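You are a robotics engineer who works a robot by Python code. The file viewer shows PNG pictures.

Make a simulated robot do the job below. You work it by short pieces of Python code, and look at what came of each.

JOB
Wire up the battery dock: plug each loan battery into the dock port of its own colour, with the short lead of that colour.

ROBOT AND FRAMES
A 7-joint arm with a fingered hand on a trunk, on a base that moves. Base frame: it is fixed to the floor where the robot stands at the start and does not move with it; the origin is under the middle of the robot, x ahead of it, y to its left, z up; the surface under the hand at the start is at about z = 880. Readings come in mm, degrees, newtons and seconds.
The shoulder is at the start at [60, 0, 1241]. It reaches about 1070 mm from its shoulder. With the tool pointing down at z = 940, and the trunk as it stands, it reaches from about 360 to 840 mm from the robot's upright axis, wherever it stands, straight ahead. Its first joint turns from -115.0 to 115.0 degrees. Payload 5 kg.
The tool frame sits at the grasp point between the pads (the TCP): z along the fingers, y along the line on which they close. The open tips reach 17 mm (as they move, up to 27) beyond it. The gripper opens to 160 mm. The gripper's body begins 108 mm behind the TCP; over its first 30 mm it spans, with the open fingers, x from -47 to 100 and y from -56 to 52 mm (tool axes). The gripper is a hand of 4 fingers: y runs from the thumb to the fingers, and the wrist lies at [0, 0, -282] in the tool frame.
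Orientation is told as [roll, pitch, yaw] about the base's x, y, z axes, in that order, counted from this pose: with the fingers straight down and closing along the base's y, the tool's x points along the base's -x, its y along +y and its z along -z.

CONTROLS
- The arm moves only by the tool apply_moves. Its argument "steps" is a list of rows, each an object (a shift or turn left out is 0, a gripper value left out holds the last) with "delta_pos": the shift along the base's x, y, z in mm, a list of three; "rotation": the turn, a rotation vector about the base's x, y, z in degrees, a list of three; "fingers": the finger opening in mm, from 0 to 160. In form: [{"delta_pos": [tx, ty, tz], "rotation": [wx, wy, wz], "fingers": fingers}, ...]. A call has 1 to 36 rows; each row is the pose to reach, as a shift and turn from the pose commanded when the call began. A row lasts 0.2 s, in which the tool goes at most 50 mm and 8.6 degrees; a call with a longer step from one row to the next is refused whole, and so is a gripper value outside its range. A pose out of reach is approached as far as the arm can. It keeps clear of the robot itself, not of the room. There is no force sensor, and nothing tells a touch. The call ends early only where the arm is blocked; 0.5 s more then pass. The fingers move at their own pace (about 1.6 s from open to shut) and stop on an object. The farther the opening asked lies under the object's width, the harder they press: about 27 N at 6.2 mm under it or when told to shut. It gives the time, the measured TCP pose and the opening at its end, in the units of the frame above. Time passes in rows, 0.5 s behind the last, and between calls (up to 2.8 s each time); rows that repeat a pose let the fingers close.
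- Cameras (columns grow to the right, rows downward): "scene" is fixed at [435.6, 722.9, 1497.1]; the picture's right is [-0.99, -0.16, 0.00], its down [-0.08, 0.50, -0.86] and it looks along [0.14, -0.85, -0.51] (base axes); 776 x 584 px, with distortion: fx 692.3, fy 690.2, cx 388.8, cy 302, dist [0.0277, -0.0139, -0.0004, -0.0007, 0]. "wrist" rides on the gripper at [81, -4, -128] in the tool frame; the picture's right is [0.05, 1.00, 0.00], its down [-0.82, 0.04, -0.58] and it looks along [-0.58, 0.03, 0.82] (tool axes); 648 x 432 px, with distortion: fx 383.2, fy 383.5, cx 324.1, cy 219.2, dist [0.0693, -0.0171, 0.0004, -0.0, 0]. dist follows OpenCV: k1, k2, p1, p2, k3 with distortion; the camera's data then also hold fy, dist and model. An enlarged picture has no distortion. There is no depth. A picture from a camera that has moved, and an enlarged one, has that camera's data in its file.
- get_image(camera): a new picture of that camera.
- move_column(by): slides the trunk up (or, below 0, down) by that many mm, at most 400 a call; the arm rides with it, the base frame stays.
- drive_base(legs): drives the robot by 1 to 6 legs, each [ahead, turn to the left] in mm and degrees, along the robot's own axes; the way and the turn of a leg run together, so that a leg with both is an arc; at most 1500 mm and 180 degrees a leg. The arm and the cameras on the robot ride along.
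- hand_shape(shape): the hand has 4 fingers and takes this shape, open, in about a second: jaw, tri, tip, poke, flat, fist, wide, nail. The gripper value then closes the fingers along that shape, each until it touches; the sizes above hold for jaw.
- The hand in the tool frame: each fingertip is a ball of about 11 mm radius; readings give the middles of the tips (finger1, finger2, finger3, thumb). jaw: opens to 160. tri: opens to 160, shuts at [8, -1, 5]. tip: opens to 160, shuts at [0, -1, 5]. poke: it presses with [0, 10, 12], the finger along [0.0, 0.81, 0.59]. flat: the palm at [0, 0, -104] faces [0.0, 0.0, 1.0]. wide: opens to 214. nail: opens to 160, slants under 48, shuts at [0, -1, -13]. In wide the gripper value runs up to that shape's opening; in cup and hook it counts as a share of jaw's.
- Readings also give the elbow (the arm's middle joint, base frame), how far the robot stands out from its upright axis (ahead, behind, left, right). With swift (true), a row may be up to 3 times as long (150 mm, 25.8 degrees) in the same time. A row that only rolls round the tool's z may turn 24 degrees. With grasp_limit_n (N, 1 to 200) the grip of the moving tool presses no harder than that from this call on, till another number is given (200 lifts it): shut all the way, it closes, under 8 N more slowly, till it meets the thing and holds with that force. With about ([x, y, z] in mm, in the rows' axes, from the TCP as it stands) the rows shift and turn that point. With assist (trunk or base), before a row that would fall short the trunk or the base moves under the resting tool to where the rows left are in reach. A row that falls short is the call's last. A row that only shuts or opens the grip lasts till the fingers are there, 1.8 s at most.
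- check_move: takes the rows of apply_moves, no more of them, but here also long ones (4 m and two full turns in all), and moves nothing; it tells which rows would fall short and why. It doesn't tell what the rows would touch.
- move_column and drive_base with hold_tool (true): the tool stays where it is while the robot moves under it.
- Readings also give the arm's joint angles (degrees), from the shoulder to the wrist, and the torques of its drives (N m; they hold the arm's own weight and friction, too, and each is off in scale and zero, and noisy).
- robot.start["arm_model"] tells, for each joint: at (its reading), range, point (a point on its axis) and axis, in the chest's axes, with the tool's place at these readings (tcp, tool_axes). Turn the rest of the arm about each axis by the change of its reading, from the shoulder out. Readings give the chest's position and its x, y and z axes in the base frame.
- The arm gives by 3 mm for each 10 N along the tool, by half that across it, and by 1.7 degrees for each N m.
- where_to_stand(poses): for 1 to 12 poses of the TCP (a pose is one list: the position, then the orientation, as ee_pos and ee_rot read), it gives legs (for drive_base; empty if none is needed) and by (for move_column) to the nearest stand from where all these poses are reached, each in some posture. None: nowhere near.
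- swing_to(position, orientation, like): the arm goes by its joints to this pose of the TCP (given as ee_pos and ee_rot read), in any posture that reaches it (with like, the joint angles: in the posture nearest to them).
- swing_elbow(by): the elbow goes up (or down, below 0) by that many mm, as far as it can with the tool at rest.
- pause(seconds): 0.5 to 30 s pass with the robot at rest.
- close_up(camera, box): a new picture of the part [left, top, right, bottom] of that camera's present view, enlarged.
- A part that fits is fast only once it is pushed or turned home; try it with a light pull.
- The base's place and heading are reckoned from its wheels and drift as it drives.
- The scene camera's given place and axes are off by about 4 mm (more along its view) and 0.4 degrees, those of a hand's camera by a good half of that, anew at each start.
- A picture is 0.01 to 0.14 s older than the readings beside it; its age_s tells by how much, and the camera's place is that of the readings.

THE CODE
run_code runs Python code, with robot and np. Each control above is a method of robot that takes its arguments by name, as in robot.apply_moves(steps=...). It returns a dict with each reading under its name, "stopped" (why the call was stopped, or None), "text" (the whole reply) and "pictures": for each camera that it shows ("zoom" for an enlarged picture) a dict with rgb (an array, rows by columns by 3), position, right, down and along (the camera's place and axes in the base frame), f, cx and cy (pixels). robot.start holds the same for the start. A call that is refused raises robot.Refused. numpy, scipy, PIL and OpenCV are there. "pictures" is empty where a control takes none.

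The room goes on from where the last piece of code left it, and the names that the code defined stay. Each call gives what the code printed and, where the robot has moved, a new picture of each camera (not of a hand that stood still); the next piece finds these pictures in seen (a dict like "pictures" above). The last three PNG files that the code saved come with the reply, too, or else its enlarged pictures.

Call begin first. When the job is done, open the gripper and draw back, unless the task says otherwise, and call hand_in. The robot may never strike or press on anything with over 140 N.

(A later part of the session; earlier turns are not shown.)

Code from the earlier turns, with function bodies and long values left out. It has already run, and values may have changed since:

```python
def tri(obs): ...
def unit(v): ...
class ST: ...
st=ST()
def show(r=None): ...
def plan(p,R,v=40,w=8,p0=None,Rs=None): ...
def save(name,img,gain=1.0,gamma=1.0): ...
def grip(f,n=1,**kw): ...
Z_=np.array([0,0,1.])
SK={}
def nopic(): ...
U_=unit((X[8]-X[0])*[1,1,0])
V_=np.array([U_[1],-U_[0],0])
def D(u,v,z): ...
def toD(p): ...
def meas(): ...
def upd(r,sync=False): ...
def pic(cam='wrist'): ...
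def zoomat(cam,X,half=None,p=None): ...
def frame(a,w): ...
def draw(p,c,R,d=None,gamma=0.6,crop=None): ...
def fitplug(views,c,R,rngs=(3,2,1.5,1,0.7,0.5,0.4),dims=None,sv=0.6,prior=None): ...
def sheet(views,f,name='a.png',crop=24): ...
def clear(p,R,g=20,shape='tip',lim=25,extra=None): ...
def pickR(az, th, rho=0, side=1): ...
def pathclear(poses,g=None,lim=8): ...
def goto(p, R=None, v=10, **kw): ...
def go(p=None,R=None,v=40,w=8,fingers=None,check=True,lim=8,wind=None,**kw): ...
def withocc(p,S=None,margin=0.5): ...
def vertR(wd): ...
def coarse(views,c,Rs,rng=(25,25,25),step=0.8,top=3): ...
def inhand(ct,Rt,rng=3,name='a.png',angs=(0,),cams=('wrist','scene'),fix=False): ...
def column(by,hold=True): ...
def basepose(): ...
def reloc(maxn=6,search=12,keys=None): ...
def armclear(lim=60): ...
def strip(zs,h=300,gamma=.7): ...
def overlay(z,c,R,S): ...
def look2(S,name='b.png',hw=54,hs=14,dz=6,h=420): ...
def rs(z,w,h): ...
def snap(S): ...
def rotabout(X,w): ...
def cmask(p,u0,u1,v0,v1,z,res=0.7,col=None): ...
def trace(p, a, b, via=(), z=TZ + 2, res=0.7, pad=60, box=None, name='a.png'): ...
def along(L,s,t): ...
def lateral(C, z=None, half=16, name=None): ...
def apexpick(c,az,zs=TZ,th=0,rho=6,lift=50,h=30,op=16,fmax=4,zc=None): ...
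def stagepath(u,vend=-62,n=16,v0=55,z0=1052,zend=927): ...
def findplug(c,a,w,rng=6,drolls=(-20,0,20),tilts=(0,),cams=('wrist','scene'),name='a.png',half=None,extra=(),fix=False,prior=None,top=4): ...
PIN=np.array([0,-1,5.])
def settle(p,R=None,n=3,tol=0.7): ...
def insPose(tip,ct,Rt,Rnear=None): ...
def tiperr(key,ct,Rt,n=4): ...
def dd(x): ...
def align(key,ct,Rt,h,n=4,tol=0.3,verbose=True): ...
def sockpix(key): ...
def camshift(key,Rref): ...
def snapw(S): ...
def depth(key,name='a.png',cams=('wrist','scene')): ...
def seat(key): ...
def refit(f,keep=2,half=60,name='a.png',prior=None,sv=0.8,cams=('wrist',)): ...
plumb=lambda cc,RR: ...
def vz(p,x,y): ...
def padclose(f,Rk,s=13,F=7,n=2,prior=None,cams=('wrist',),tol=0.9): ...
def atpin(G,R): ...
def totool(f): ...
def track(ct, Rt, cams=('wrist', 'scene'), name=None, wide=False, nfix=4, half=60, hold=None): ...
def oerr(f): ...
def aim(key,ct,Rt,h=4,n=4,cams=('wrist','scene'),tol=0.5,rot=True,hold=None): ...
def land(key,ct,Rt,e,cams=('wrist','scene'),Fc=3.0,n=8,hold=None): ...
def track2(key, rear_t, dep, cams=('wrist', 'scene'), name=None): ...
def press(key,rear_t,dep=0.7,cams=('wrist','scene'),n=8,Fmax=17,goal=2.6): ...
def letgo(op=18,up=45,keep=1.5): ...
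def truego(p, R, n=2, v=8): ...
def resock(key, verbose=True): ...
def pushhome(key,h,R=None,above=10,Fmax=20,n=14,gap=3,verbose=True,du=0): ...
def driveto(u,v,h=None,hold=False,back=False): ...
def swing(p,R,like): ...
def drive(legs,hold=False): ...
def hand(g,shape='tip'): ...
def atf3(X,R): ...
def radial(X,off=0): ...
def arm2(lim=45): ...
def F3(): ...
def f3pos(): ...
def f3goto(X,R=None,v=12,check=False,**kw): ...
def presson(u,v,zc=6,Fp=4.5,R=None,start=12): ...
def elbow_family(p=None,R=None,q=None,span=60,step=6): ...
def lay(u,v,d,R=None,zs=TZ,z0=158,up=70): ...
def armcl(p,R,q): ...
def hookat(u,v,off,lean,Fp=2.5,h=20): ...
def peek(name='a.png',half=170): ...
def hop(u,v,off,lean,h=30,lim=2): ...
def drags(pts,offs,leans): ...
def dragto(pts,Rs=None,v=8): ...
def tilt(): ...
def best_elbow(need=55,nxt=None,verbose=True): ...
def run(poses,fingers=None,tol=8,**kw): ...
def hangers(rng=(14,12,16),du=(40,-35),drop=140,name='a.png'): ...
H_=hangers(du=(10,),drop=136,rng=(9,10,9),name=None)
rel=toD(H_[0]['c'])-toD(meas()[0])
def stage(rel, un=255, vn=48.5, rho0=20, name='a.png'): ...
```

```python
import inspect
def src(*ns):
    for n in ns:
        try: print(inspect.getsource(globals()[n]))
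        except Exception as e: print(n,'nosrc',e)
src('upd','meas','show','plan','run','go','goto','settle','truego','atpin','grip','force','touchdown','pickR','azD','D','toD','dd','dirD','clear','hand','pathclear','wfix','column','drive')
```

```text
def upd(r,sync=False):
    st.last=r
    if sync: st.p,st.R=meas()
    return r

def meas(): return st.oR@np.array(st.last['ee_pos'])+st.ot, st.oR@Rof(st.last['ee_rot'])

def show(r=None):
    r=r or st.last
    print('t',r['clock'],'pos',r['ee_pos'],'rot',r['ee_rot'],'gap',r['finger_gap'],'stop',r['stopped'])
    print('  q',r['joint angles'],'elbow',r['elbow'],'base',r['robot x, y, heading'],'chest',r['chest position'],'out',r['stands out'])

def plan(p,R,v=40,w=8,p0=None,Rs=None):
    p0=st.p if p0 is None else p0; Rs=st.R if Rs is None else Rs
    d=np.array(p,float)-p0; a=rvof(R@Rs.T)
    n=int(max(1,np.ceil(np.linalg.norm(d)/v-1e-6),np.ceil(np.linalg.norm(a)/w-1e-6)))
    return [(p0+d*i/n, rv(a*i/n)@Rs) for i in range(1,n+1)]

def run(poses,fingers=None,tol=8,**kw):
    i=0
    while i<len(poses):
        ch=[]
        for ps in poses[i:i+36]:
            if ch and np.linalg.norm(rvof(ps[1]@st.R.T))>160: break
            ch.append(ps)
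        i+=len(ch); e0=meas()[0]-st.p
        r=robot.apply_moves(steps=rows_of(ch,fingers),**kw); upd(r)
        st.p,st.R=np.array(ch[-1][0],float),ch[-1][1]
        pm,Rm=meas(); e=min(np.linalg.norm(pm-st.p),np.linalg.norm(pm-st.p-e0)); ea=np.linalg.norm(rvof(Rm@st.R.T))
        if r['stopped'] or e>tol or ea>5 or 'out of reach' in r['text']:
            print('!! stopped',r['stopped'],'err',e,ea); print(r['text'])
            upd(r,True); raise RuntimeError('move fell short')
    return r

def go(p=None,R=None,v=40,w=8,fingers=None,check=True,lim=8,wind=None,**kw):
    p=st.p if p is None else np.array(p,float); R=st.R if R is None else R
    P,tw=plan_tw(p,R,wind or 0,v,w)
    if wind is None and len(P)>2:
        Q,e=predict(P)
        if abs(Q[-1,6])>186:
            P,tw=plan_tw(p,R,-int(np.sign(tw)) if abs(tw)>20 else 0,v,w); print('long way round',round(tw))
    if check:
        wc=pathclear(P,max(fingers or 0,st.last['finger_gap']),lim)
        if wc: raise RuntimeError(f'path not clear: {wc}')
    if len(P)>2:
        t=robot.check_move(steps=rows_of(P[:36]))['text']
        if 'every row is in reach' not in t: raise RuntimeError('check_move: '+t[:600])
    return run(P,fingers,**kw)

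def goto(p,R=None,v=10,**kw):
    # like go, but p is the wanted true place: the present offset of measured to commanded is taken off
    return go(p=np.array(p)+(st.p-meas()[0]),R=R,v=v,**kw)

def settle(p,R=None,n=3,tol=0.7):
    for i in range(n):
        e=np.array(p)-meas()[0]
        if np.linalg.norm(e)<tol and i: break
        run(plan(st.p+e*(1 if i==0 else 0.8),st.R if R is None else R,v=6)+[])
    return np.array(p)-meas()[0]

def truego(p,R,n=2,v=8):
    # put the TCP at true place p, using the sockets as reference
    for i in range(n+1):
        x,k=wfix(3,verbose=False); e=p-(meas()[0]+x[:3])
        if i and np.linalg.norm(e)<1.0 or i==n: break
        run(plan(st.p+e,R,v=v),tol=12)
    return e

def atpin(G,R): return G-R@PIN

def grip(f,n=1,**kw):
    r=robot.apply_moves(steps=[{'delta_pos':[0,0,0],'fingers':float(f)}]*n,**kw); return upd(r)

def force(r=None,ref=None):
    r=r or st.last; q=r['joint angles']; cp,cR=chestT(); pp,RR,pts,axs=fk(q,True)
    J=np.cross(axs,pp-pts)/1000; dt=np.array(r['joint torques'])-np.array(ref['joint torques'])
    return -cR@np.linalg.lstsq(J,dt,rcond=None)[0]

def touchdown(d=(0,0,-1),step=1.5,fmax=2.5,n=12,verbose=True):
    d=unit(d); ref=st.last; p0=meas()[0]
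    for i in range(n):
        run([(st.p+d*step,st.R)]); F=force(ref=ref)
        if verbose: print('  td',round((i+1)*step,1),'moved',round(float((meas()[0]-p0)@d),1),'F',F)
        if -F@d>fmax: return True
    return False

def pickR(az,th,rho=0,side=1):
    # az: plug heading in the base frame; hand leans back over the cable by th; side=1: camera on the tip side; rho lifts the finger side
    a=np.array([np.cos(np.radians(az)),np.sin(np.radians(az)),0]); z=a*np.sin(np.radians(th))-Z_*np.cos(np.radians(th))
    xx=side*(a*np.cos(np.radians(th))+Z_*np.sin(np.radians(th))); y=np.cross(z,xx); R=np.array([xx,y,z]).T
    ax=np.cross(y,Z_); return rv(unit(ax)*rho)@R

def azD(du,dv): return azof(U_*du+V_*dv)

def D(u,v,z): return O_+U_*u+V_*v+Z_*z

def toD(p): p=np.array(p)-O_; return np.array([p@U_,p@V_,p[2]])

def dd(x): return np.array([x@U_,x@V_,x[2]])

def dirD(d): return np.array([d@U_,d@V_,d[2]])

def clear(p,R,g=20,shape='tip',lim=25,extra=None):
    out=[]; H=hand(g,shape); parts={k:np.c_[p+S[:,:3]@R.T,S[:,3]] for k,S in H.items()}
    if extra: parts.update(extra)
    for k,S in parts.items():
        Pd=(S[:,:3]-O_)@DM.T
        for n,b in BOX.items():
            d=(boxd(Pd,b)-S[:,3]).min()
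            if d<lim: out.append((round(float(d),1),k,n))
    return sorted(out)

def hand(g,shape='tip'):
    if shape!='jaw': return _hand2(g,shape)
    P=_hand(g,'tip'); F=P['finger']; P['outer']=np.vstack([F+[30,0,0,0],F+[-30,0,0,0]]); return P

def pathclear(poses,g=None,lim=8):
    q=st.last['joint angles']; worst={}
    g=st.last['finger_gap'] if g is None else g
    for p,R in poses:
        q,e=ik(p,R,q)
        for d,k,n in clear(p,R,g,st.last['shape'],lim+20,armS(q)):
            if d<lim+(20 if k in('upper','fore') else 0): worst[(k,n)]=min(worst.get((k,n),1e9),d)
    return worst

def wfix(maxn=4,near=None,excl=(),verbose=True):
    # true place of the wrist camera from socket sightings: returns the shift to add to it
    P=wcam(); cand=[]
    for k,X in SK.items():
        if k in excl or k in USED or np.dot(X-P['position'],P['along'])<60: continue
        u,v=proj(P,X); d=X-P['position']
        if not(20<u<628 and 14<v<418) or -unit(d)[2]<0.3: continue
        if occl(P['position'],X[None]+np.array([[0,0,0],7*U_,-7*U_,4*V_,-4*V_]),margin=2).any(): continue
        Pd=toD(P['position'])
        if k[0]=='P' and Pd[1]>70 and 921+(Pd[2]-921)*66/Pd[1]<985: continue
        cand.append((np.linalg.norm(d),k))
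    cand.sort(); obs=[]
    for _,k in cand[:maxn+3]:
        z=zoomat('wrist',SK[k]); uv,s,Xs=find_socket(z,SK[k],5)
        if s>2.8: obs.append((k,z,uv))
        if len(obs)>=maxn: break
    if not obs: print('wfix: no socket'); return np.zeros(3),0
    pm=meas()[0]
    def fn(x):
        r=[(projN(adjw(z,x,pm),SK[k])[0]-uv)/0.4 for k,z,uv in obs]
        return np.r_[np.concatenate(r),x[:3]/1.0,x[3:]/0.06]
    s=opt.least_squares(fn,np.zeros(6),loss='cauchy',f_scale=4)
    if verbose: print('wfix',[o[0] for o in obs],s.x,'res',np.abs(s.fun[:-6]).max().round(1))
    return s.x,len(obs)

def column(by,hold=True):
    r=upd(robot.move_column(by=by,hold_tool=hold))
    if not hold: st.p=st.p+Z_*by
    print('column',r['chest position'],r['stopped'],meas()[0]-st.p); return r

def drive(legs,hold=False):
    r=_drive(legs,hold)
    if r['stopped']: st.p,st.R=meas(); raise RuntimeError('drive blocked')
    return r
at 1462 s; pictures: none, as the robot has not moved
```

```python
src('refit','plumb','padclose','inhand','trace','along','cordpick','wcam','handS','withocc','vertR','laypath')
show()
s=pic('scene'); w=pic('wrist')
save('a.png',s['rgb'],gamma=.7); save('b.png',w['rgb'],gamma=.6)
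```

```text
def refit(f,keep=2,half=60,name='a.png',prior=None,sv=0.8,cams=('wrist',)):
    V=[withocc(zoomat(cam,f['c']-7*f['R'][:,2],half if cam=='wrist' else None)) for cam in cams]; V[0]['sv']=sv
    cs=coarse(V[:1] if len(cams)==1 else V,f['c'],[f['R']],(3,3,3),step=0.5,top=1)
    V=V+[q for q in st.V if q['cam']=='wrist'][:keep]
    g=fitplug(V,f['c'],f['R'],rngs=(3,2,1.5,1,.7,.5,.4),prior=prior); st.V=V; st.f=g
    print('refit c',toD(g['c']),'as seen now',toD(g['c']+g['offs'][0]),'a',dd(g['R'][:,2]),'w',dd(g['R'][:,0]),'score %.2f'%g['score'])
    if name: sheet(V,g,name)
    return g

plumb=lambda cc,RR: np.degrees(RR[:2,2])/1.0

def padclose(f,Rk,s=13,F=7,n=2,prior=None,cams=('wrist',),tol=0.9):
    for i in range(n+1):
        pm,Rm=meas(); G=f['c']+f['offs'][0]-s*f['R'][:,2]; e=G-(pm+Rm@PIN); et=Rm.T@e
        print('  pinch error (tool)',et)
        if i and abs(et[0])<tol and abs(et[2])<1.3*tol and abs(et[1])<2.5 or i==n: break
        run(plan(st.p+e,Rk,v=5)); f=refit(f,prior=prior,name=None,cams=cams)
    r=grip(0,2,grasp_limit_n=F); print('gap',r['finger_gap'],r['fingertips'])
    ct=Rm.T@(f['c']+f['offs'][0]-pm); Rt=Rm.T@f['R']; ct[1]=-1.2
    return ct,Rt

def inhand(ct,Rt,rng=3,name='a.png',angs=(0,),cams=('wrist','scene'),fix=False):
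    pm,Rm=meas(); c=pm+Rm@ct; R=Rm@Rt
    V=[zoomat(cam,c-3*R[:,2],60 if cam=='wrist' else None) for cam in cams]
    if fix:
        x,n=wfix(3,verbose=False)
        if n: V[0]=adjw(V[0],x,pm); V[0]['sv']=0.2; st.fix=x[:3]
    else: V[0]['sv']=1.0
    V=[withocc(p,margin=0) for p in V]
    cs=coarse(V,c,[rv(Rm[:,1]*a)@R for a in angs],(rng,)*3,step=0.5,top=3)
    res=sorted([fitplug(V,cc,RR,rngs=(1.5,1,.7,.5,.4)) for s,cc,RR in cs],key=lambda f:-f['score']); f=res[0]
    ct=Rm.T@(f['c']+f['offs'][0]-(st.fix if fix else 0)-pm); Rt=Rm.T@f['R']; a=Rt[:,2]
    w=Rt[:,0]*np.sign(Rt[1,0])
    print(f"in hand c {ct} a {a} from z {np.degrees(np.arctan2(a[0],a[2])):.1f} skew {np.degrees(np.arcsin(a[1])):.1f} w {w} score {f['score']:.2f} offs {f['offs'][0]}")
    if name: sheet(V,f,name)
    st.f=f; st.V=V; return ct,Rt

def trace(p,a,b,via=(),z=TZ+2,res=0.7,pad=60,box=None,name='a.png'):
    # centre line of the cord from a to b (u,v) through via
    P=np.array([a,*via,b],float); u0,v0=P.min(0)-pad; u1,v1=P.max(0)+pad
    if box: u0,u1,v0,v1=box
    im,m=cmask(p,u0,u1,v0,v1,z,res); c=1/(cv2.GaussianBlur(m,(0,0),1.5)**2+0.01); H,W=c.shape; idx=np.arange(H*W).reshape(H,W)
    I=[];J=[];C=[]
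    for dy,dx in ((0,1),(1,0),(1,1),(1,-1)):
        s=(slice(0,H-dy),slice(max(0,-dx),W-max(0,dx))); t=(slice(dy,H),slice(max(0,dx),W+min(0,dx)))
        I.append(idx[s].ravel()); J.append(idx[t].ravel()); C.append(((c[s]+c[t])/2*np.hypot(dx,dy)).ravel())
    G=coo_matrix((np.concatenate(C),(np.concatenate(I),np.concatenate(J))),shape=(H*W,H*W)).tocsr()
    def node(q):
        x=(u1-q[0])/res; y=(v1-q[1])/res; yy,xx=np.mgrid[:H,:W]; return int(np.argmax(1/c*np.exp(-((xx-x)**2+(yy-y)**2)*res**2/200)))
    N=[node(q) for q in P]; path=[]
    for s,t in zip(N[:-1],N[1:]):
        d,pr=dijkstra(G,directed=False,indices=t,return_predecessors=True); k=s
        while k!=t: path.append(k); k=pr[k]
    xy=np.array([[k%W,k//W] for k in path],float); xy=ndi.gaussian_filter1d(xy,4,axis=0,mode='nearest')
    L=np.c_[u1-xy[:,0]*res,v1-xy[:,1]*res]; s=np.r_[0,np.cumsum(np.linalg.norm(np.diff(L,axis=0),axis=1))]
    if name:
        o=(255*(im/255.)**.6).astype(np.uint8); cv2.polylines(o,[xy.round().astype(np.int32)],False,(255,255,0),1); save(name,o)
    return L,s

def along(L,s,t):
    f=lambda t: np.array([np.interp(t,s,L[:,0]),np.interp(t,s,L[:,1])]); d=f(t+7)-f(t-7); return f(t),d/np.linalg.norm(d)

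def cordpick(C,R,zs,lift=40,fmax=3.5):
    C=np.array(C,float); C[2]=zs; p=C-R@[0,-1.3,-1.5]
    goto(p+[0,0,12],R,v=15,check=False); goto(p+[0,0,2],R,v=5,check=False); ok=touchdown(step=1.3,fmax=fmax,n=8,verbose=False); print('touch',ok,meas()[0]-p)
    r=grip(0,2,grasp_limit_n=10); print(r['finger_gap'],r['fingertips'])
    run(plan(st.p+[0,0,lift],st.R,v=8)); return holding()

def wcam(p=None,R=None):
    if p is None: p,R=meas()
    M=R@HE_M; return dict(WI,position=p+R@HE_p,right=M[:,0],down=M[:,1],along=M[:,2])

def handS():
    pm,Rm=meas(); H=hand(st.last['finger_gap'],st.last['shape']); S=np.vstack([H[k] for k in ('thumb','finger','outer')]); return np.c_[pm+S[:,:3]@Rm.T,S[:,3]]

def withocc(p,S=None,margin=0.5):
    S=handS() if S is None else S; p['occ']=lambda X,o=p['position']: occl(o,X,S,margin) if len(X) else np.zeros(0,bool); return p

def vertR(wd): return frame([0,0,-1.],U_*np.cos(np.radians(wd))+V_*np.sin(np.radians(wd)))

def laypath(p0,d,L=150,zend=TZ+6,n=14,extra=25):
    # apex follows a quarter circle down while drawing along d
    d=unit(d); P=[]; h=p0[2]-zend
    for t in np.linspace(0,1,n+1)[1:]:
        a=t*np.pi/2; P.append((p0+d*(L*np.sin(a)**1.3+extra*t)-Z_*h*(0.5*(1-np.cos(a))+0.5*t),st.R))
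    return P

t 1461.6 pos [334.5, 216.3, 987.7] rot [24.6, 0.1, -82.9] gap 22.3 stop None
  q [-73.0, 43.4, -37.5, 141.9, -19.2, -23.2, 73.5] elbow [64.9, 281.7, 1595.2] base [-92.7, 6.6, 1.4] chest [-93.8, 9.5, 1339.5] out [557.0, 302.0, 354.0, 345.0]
at 1462 s; pictures: a.png, b.png
```

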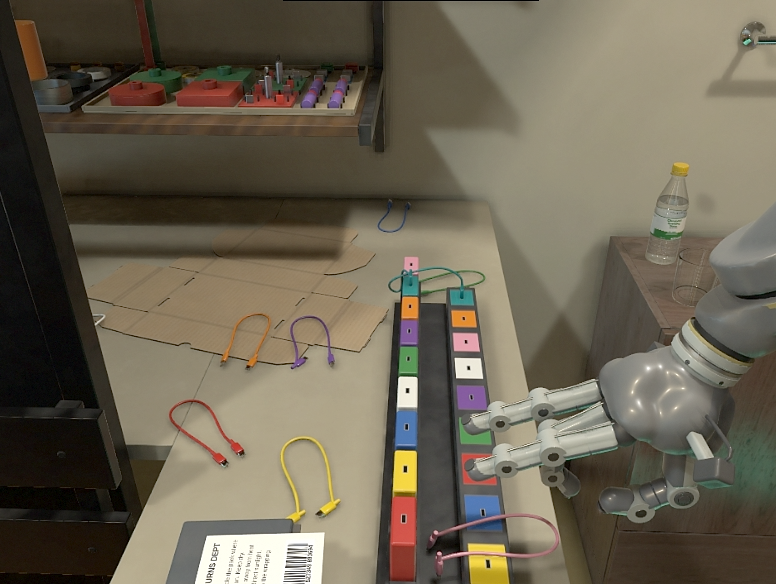

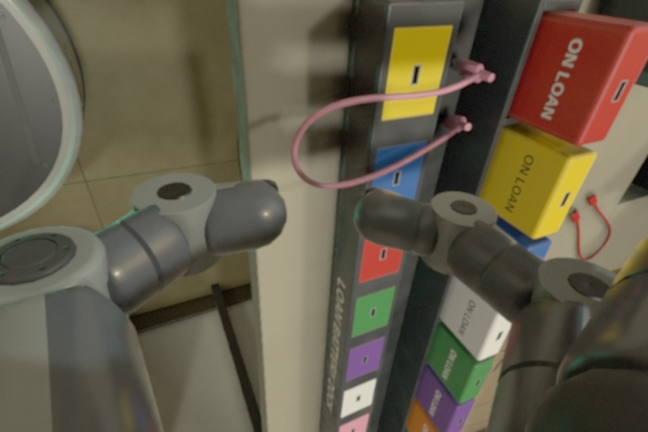

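```python
f=findplug(D(255,45,896),-Z_,U_,rng=(10,10,5),drolls=(-40,-20,0,20,40),tilts=(-15,0,15),name='a.png',fix=True)
z=[zoomat('wrist',D(240,45,905),60),zoomat('scene',D(240,45,905),36)]
save('b.png',strip(z,420),gamma=.6)
```

```text
plug c [255.38  48.08 897.18] a [ 0.  0. -1.] w [ 0.92 -0.4   0.  ] score 0.44 offs [ 0.02 -0.07  0.02]
at 1462 s; pictures: a.png, b.png
```

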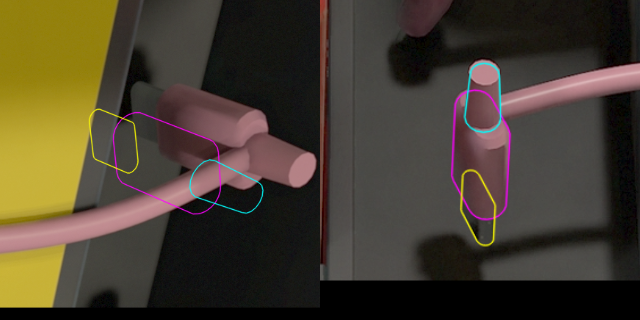

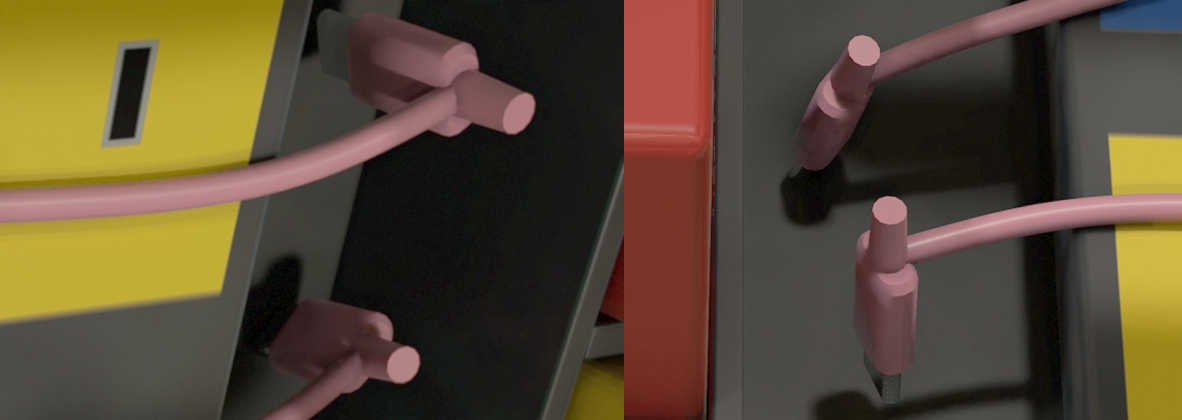

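```python
f=findplug(D(260,48,902),-Z_,U_,rng=(9,7,9),drolls=(-40,-20,0,20),tilts=(0,),name='a.png',fix=True,top=6); print(st.fix)
print(tri([(z[0],478*z[0]['rgb'].shape[0]/420*519/478,113*z[0]['rgb'].shape[0]/420),(z[1],(889-624)*z[1]['rgb'].shape[0]/420,210*z[1]['rgb'].shape[0]/420)]))
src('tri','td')
```

```text
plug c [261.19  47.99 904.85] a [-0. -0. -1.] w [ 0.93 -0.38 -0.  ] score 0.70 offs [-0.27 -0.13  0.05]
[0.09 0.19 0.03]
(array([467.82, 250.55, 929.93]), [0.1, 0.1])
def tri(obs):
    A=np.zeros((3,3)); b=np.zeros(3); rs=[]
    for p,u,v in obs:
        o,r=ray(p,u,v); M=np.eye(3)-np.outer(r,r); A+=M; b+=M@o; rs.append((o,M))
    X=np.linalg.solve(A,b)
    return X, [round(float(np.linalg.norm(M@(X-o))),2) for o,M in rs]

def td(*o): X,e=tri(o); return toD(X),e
at 1462 s; pictures: a.png
```

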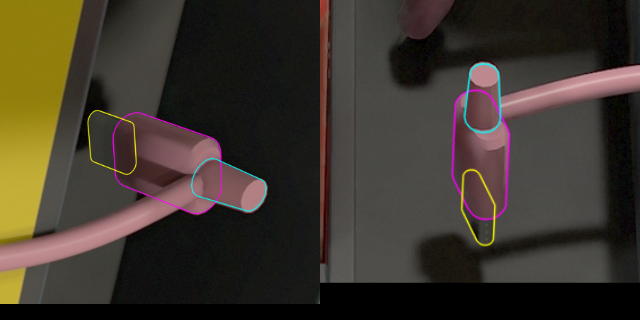

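```python
fP=f; VP=st.V
for az in (187,180,172,165):
    Rk=pickR(az,0,0); G=f['c']-11.5*f['R'][:,2]
    print(az,dd(Rk[:,1]).round(2),clear(atpin(G,Rk),Rk,18,'tip',15))
```

```text
187 [1. 0. 0.] [(5.5, 'thumb', 'rack'), (6.3, 'finger', 'rack'), (6.9, 'thumb', 'dock'), (7.4, 'thumb', 'bats'), (8.3, 'finger', 'dock'), (10.9, 'finger', 'bats')]
180 [0.99 0.12 0.  ] [(1.9, 'finger', 'rack'), (4.0, 'thumb', 'dock'), (6.4, 'finger', 'bats'), (8.4, 'thumb', 'rack'), (11.5, 'finger', 'dock'), (12.9, 'thumb', 'bats')]
172 [0.97 0.26 0.  ] [(-3.0, 'finger', 'rack'), (0.9, 'finger', 'bats'), (0.9, 'thumb', 'dock'), (11.2, 'thumb', 'rack'), (14.2, 'finger', 'dock')]
165 [0.93 0.38 0.  ] [(-6.8, 'finger', 'rack'), (-3.9, 'finger', 'bats'), (-1.7, 'thumb', 'dock'), (12.5, 'outer', 'bats'), (13.5, 'thumb', 'rack')]
at 1462 s; pictures: none, as the robot has not moved
```

```python
for az in (195,200,209):
    Rk=pickR(az,0,0); G=f['c']-11.5*f['R'][:,2]
    print(az,dd(Rk[:,1]).round(2),clear(atpin(G,Rk),Rk,18,'tip',15))
go(D(242,-40,1060),v=20)
upd(robot.hand_shape(shape='tip'))
Rk=pickR(196,0,0)
go(D(255,30,1060),Rk,v=20,w=7,fingers=18); show(); armclear()
```

```text
195 [ 0.99 -0.14  0.  ] [(-0.4, 'thumb', 'bats'), (1.8, 'thumb', 'rack'), (4.5, 'finger', 'dock'), (9.8, 'thumb', 'dock'), (10.7, 'finger', 'rack')]
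200 [ 0.97 -0.22  0.  ] [(-5.2, 'thumb', 'bats'), (-0.4, 'thumb', 'rack'), (2.0, 'finger', 'dock'), (11.5, 'thumb', 'dock'), (12.5, 'finger', 'rack')]
209 [ 0.93 -0.37  0.  ] [(-13.7, 'thumb', 'bats'), (-4.4, 'thumb', 'rack'), (-2.1, 'finger', 'dock'), (14.5, 'thumb', 'dock')]
t 1467.5 pos [445.8, 243.5, 1058.7] rot [-0.1, 0.2, 16.4] gap 17.3 stop None
  q [5.6, 43.4, 38.6, 105.6, -51.2, 52.2, -65.5] elbow [254.9, 13.8, 1599.9] base [-92.7, 6.6, 1.4] chest [-93.9, 9.3, 1339.1] out [613.0, 302.0, 366.0, 345.0]
clear [] elbow [  51.87 -191.96 1599.9 ]
at 1468 s; pictures: scene, wrist
```

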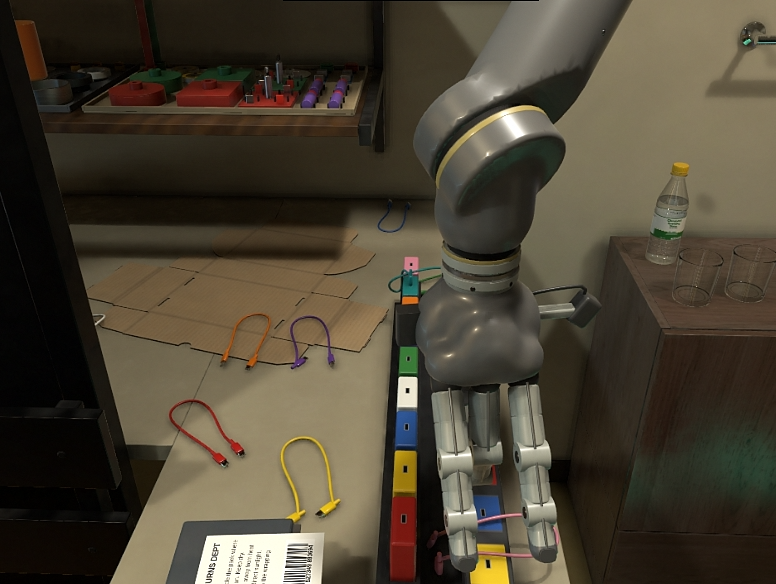

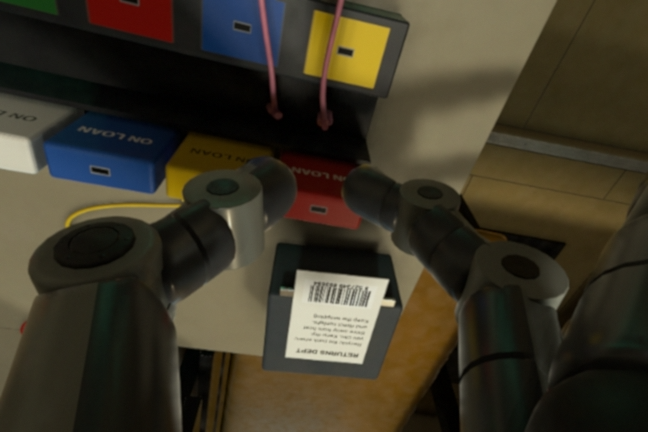

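```python
Rk=pickR(194,-3,0); G=fP['c']-11.5*fP['R'][:,2]
print(clear(atpin(G,Rk),Rk,18,'tip',12))
goto(atpin(G+Z_*60,Rk),Rk,v=20)
f=findplug(fP['c'],-Z_,fP['R'][:,0],rng=4,drolls=(0,),cams=('wrist',),extra=[VP[0],VP[1]],name=None,prior=plumb,fix=True); print(st.fix)
goto(atpin(G+Z_*30,Rk),Rk,v=10,check=False)
f=refit(f,prior=plumb)
z=zoomat('wrist',G,110); save('b.png',z['rgb'],gamma=.6)
```

```text
[(3.0, 'thumb', 'rack'), (3.6, 'thumb', 'bats'), (4.5, 'finger', 'dock'), (9.3, 'thumb', 'dock'), (10.3, 'finger', 'rack')]
Traceback (most recent call last):
  File "code231", line 4, in <module>
    goto(atpin(G+Z_*60,Rk),Rk,v=20)
    ~~~~^^^^^^^^^^^^^^^^^^^^^^^^^^^
  File "code40", line 4, in goto
    return go(p=np.array(p)+(st.p-meas()[0]),R=R,v=v,**kw)
  File "code47", line 25, in go
    if wc: raise RuntimeError(f'path not clear: {wc}')
           ^^^^^^^^^^^^^^^^^^^^^^^^^^^^^^^^^^^^^^^^^^^
RuntimeError: path not clear: {('thumb', 'bats'): 4.0}
at 1468 s; pictures: none, as the robot has not moved
```

```python
goto(atpin(G+Z_*75,Rk),Rk,v=20,lim=2)
f=findplug(fP['c'],-Z_,fP['R'][:,0],rng=4,drolls=(0,),cams=('wrist',),extra=[VP[0],VP[1]],name=None,prior=plumb,fix=True); print(st.fix)
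goto(atpin(G+Z_*32,Rk),Rk,v=10,check=False)
f=refit(f,prior=plumb)
z=zoomat('wrist',G,110); save('b.png',z['rgb'],gamma=.6)
```

```text
plug c [261.12  47.65 905.27] a [-0. -0. -1.] w [ 0.93 -0.37  0.  ] score 0.64 offs [-0.21 -0.35  0.23]
[0.11 1.27 0.35]
refit c [261.09  46.22 907.32] as seen now [260.41  46.33 908.01] a [ 0.   -0.01 -1.  ] w [ 0.92 -0.38  0.  ] score 0.66
at 1470 s; pictures: scene, wrist, a.png, b.png
```

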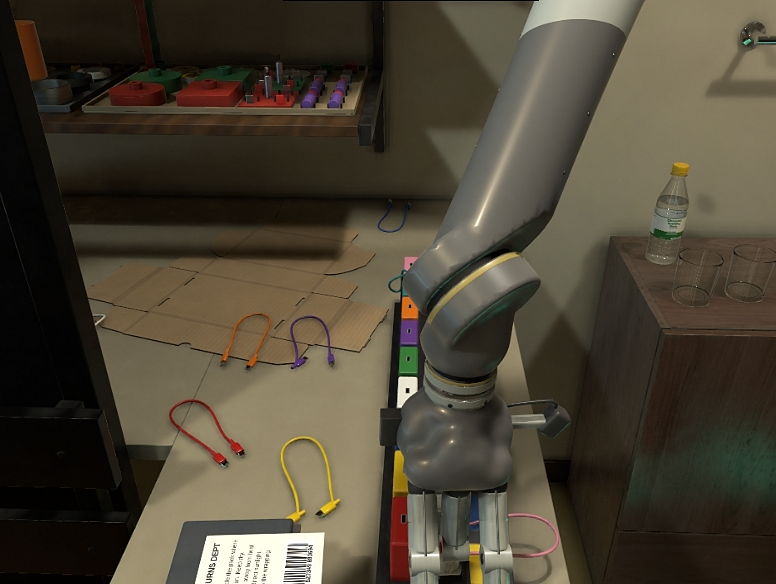

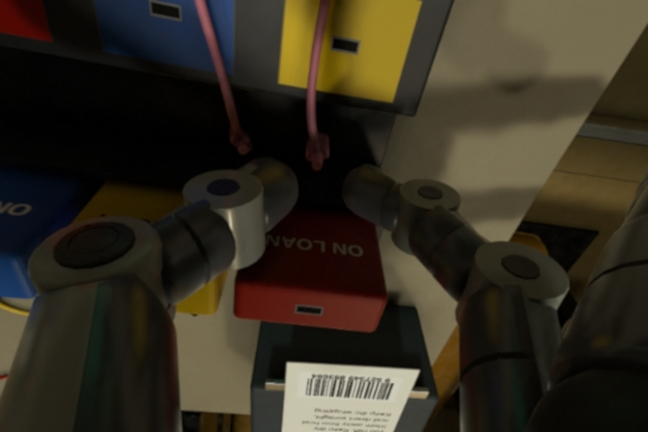

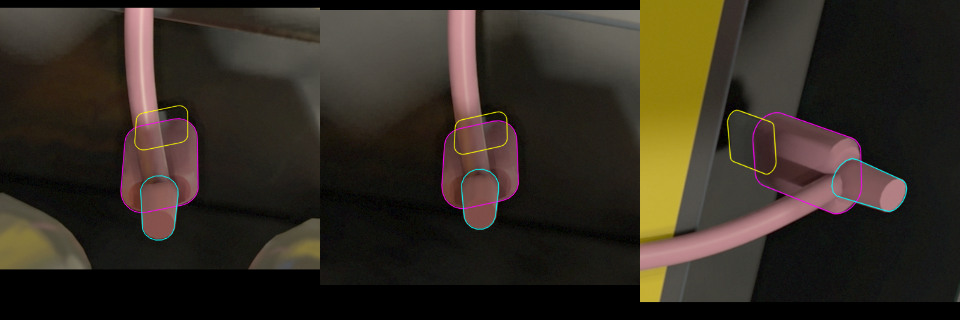

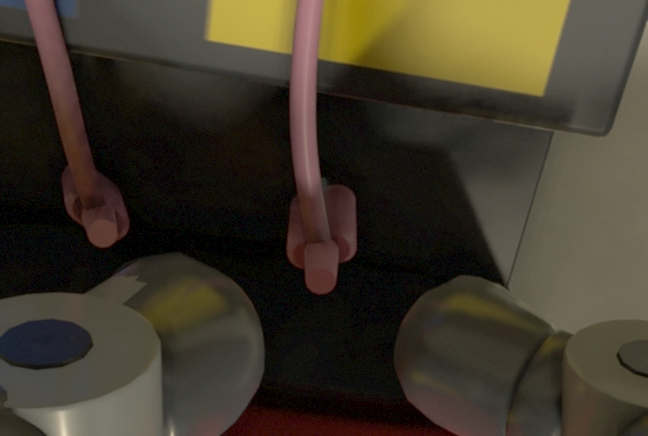

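```python
def refit(f,keep=2,half=60,name='a.png',prior=None,sv=0.8,cams=('wrist',)):
    V=[withocc(zoomat(cam,f['c']-7*f['R'][:,2],half if cam=='wrist' else None)) for cam in cams]; V[0]['sv']=sv
    K=getattr(st,'keep',None)
    V=V+(list(K) if K else [q for q in st.V if q['cam']=='wrist'][:keep])
    g=fitplug(V,f['c'],f['R'],rngs=(3,2,1.5,1,.7,.5,.4),prior=prior); st.V=V; st.f=g
    print('refit c',toD(g['c']),'as seen now',toD(g['c']+g['offs'][0]),'a',dd(g['R'][:,2]),'w',dd(g['R'][:,0]),'score %.2f'%g['score'])
    if name: sheet(V,g,name)
    return g
st.keep=VP[:2]
f=refit(fP,prior=plumb,name=None)
G=f['c']+f['offs'][0]-11.5*f['R'][:,2]
goto(atpin(G+Z_*12,Rk),Rk,v=8,check=False); f=refit(f,prior=plumb,name=None)
G=f['c']+f['offs'][0]-11.5*f['R'][:,2]
goto(atpin(G,Rk),Rk,v=5,check=False); f=refit(f,prior=plumb)
pm,Rm=meas(); print(Rm.T@(f['c']+f['offs'][0]-11.5*f['R'][:,2]-pm-Rm@PIN))
z=zoomat('wrist',G,80); save('b.png',z['rgb'],gamma=.6)
```

```text
refit c [261.34  47.69 905.39] as seen now [260.43  46.55 907.66] a [ 0. -0. -1.] w [ 0.93 -0.38  0.  ] score 0.69
refit c [261.15  47.76 905.01] as seen now [259.43  45.66 905.33] a [ 0. -0. -1.] w [ 0.93 -0.38  0.  ] score 0.69
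refit c [261.32  47.67 905.3 ] as seen now [260.47  45.92 906.77] a [ 0. -0. -1.] w [ 0.93 -0.37  0.  ] score 0.69
[-0.24  2.19 -0.75]
at 1472 s; pictures: scene, wrist, a.png, b.png
```

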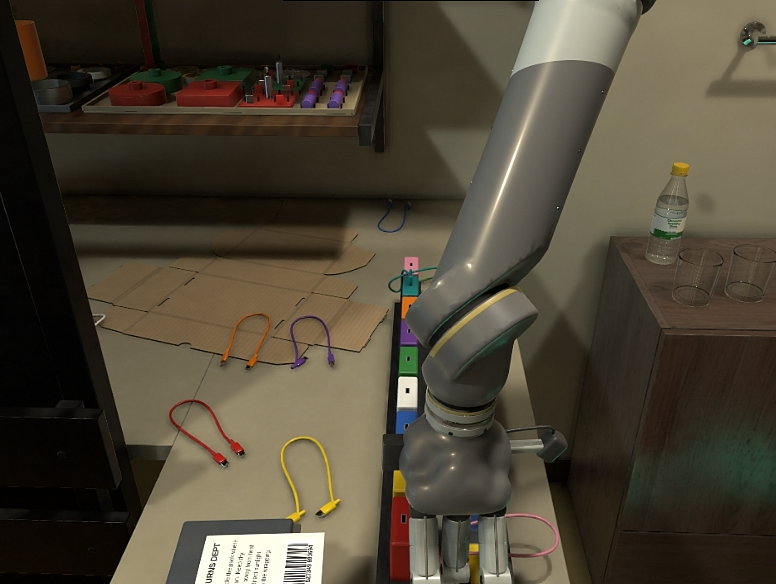

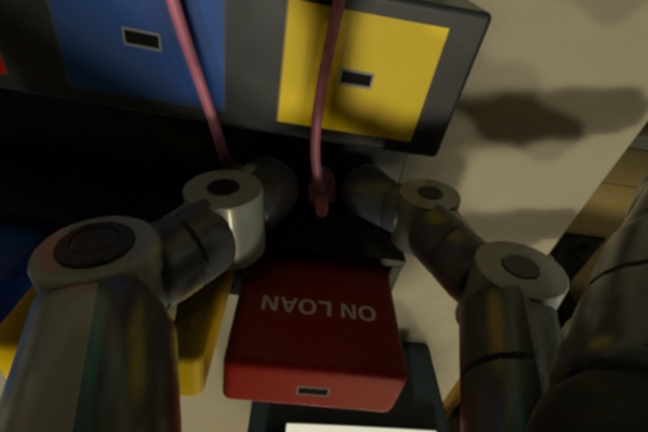

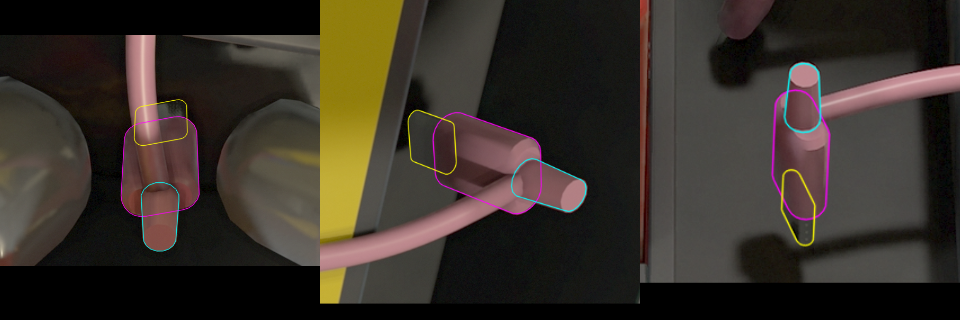

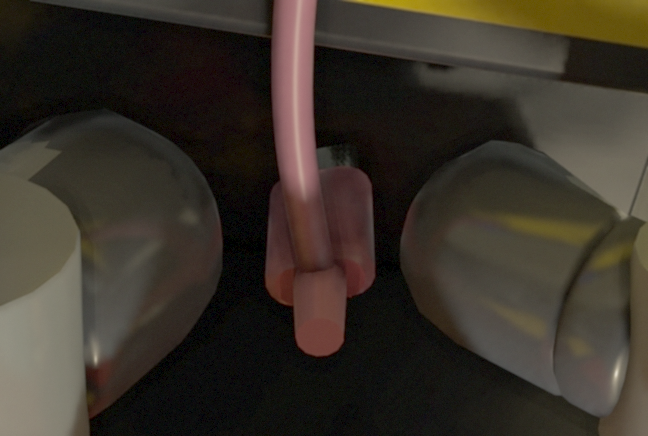

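```python
def refit(f,keep=2,half=60,name='a.png',prior=None,sv=0.8,cams=('wrist',)):
    V=[withocc(zoomat(cam,f['c']-7*f['R'][:,2],half if cam=='wrist' else None)) for cam in cams]; V[0]['sv']=sv
    K=getattr(st,'keep',None)
    V=V+(list(K) if K else [q for q in st.V if q['cam']=='wrist'][:keep])
    g=fitplug(V,f['c'],f['R'],rngs=(3,2,1.5,1,.7,.5,.4),prior=prior); st.V=V; st.f=g
    r=unit(g['c']-V[0]['position']); o=g['offs'][0]; g['offs'][0]=o-r*(o@r)*0.8
    print('refit c',toD(g['c']),'as seen now',toD(g['c']+g['offs'][0]),'a',dd(g['R'][:,2]),'w',dd(g['R'][:,0]),'score %.2f'%g['score'])
    if name: sheet(V,g,name)
    return g
f=refit(f,prior=plumb,name=None)
ct,Rt=padclose(f,Rk,s=11.5,F=8,n=2,prior=plumb)
z=zoomat('wrist',G,60); 
run(plan(st.p+Z_*25,st.R,v=6))
z2=zoomat('wrist',meas()[0]+Z_*-8,60); save('b.png',strip([z,z2],350),gamma=.6); print(ct,Rt)
```

```text
refit c [261.32  47.68 905.3 ] as seen now [260.63  46.86 905.24] a [ 0. -0. -1.] w [ 0.93 -0.37  0.  ] score 0.69
  pinch error (tool) [-1.12  2.24  0.82]
refit c [261.26  47.88 905.2 ] as seen now [260.46  48.87 906.07] a [-0. -0. -1.] w [ 0.93 -0.37  0.  ] score 0.69
  pinch error (tool) [-3.35 -0.67 -0.41]
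refit c [261.25  47.73 905.31] as seen now [259.71  47.62 905.68] a [ 0. -0. -1.] w [ 0.93 -0.37  0.  ] score 0.69
  pinch error (tool) [ 2.23 -0.95 -0.28]
gap 6.8 [[29.8, 107.8, -1.0], [0.1, 13.1, 5.4], [-29.9, 107.4, -1.7], [0.0, -15.3, 4.1]]
[ 2.79 -1.2  16.2 ] [[ 0.26 -0.96  0.05]
 [ 0.96  0.26  0.  ]
 [-0.01  0.05  1.  ]]
at 1476 s; pictures: scene, wrist, b.png
```

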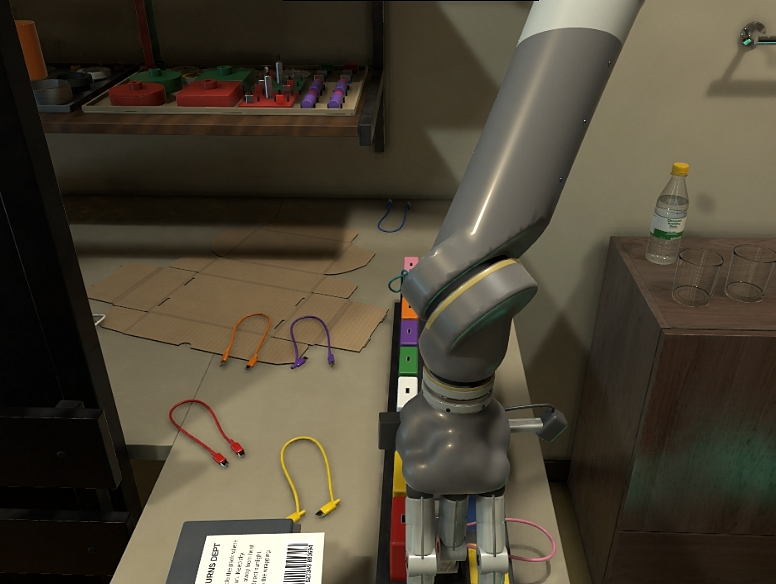

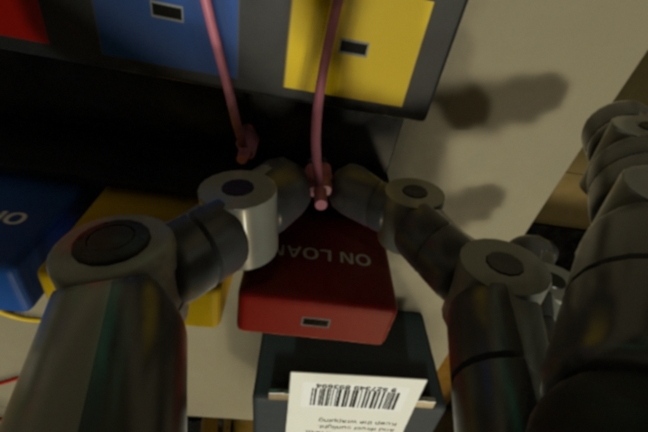

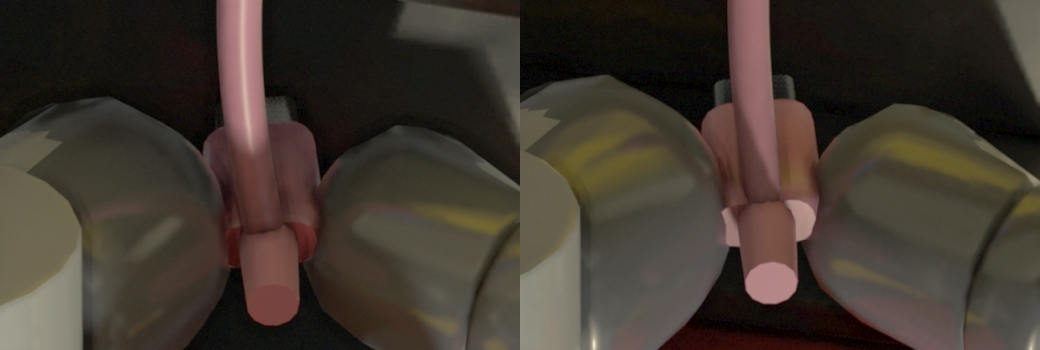

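```python
ct,Rt=inhand(ct,Rt,rng=3,angs=(-10,0,10),cams=('wrist',),name='a.png')
upd(robot.pause(seconds=1.5)); print(st.last['finger_gap'])
ct,Rt=inhand(ct,Rt,rng=3,angs=(-10,0,10),cams=('wrist',),name='b.png')
```

```text
in hand c [ 5.76 -4.1   6.18] a [ 0.02 -0.    1.  ] from z 0.9 skew -0.2 w [0.14 0.99 0.  ] score 0.41 offs [ 0.  0. -0.]
6.8
in hand c [ 5.57 -4.02  6.87] a [ 0.02 -0.    1.  ] from z 1.1 skew -0.2 w [0.14 0.99 0.  ] score 0.43 offs [-0.02 -0.01  0.04]
at 1478 s; pictures: scene, wrist, a.png, b.png
```

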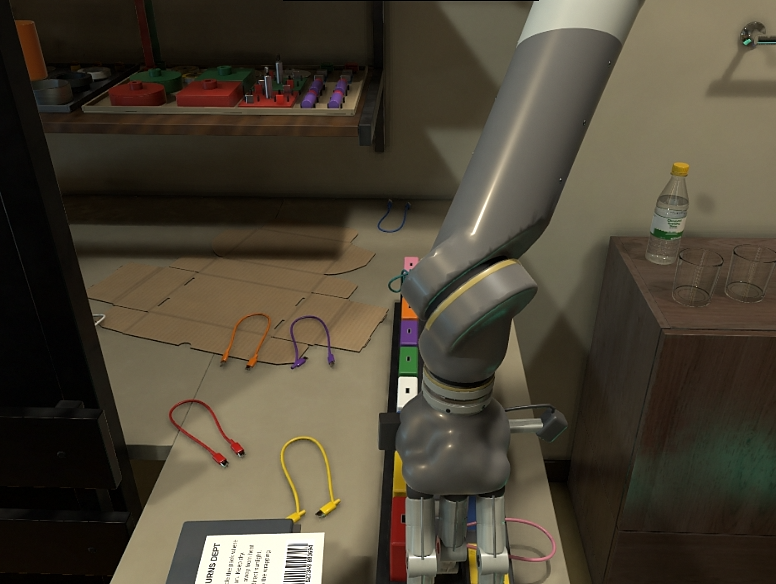

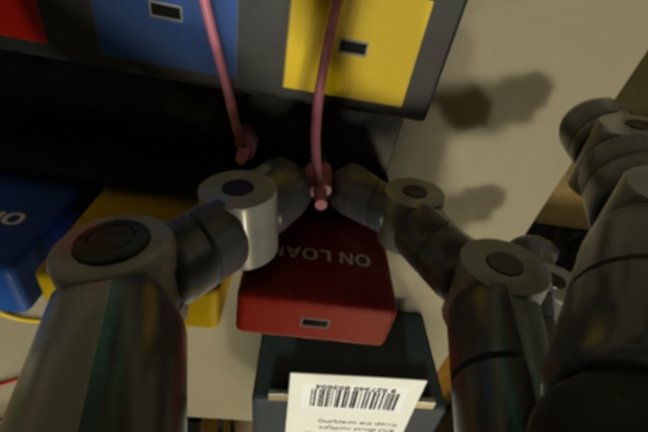

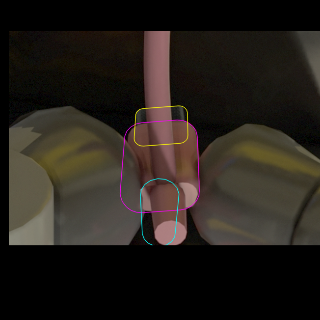

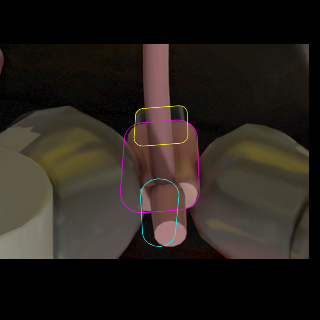

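```python
ct=np.array([2.3,-1.2,16.2]); Rt=frame([0.03,0,1.],[0.2,0.98,0])
run(plan(st.p+Z_*70,st.R,v=10))
go(D(230,0,1130),v=14,check=False)
s1=pic('scene')
go(D(150,-20,1200),pickR(140,0,0),v=14,w=5)
go(D(60,-20,1230),pickR(110,0,0),v=14,w=5)
upd(robot.pause(seconds=1.5))
save('b.png',s1['rgb'],gamma=.7); print(st.last['finger_gap'])
```

```text
6.8
at 1491 s; pictures: scene, wrist, b.png
```

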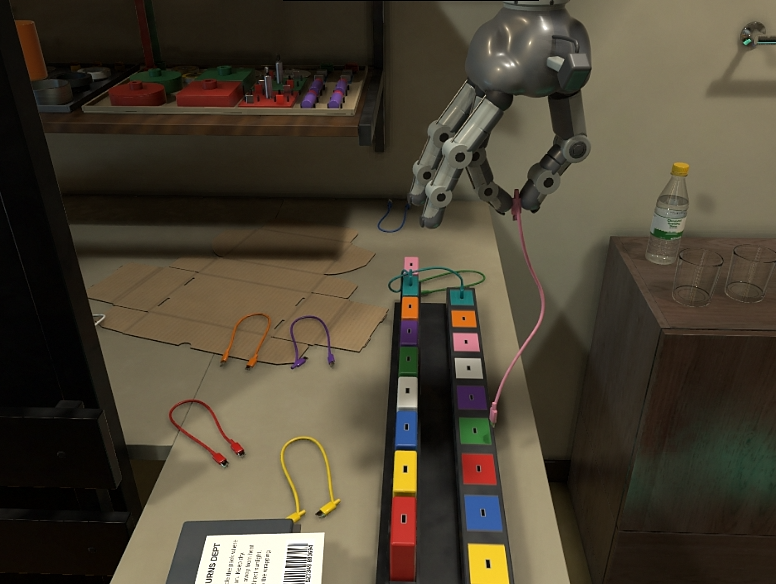

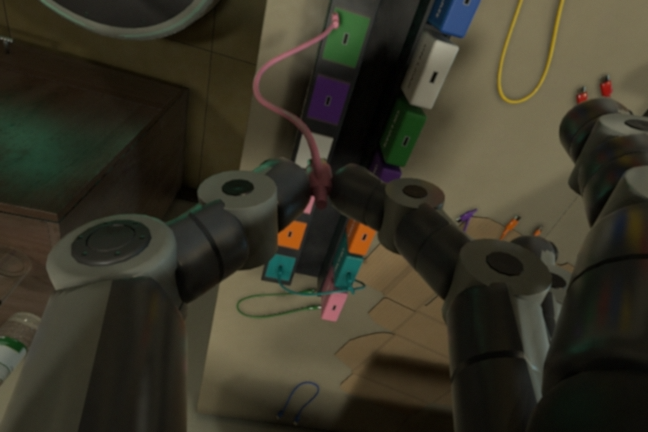

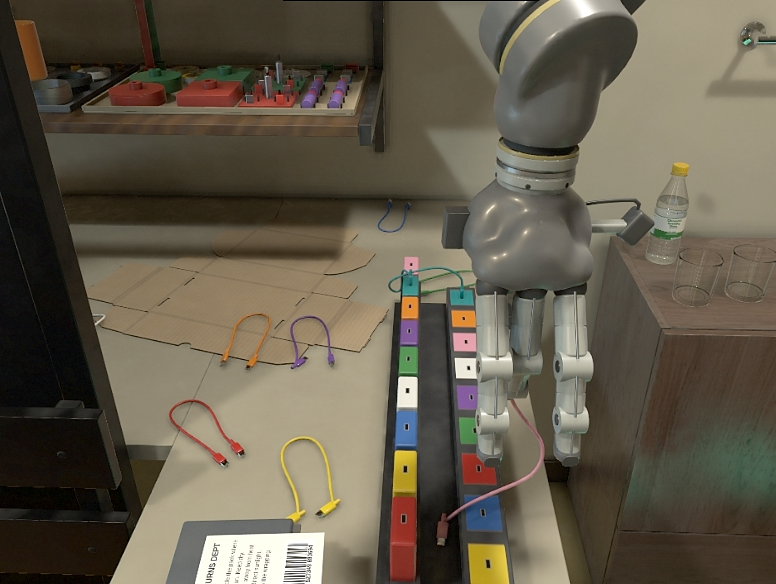

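```python
ct,Rt=inhand(ct,Rt,rng=3,angs=(-10,0,10),cams=('wrist','scene'),name='a.png',fix=True); print(st.fix)
pm,Rm=meas()
z=[zoomat('wrist',pm+Rm@ct,60),zoomat('scene',pm+Rm@ct,30)]; save('b.png',strip(z,400),gamma=.6)
```

```text
in hand c [ 1.96 -2.42 16.66] a [ 0.03 -0.07  1.  ] from z 1.9 skew -4.0 w [0.12 0.99 0.07] score 0.56 offs [0.1  0.   0.02]
[0.77 1.07 0.01]
at 1492 s; pictures: a.png, b.png
```

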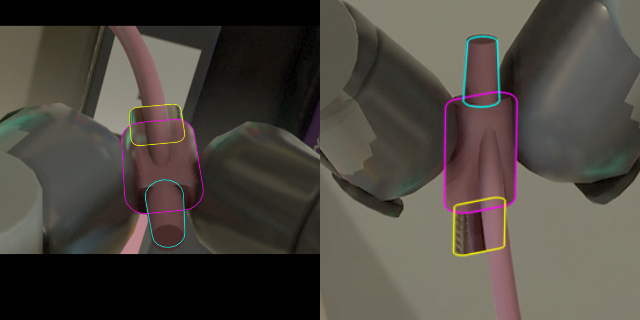

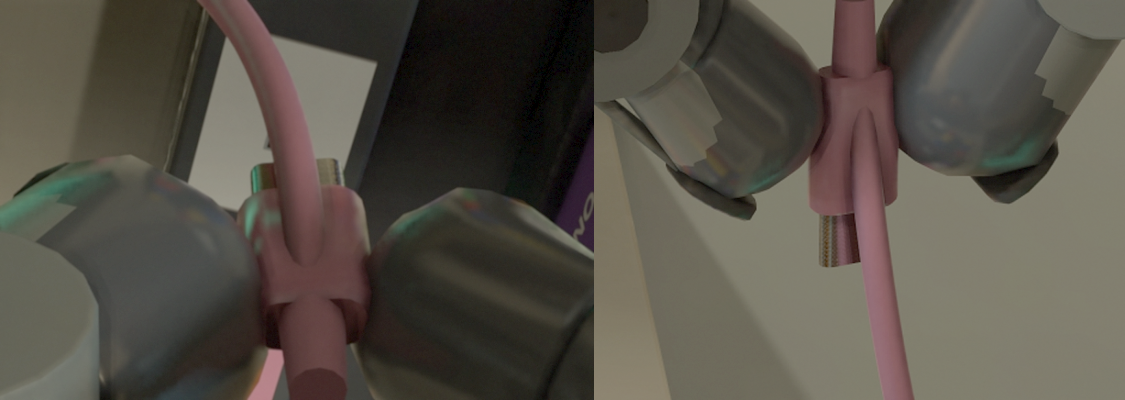

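```python
CT,RT=ct.copy(),Rt.copy(); st.keep=None
key='Bpink'
pI,RI=insPose(SK[key]+Z_*4,CT,RT,pickR(187,0,0)); print(toD(pI),dd(RI[:,1]),dd(RI[:,2]),clear(pI-Z_*7,RI,7,'tip',25))
go(D(0,-120,1230),pickR(150,0,0),v=16,w=5)
go(D(-300,-185,1220),RI,v=16,w=5)
upd(robot.pause(seconds=1))
go(D(-305,-185,1070),v=14)
go(D(-300,-90,1060),v=10); armclear()
```

```text
[-262.93   85.55 1009.24] [0.99 0.12 0.07] [ 0.07  0.04 -1.  ] [(4.0, 'thumb', 'bats'), (5.7, 'finger', 'bats'), (13.3, 'outer', 'bats'), (21.0, 'outer', 'plBteal'), (21.4, 'finger', 'plBteal')]
clear [] elbow [-142.59 -323.79 1616.2 ]
at 1509 s; pictures: scene, wrist
```

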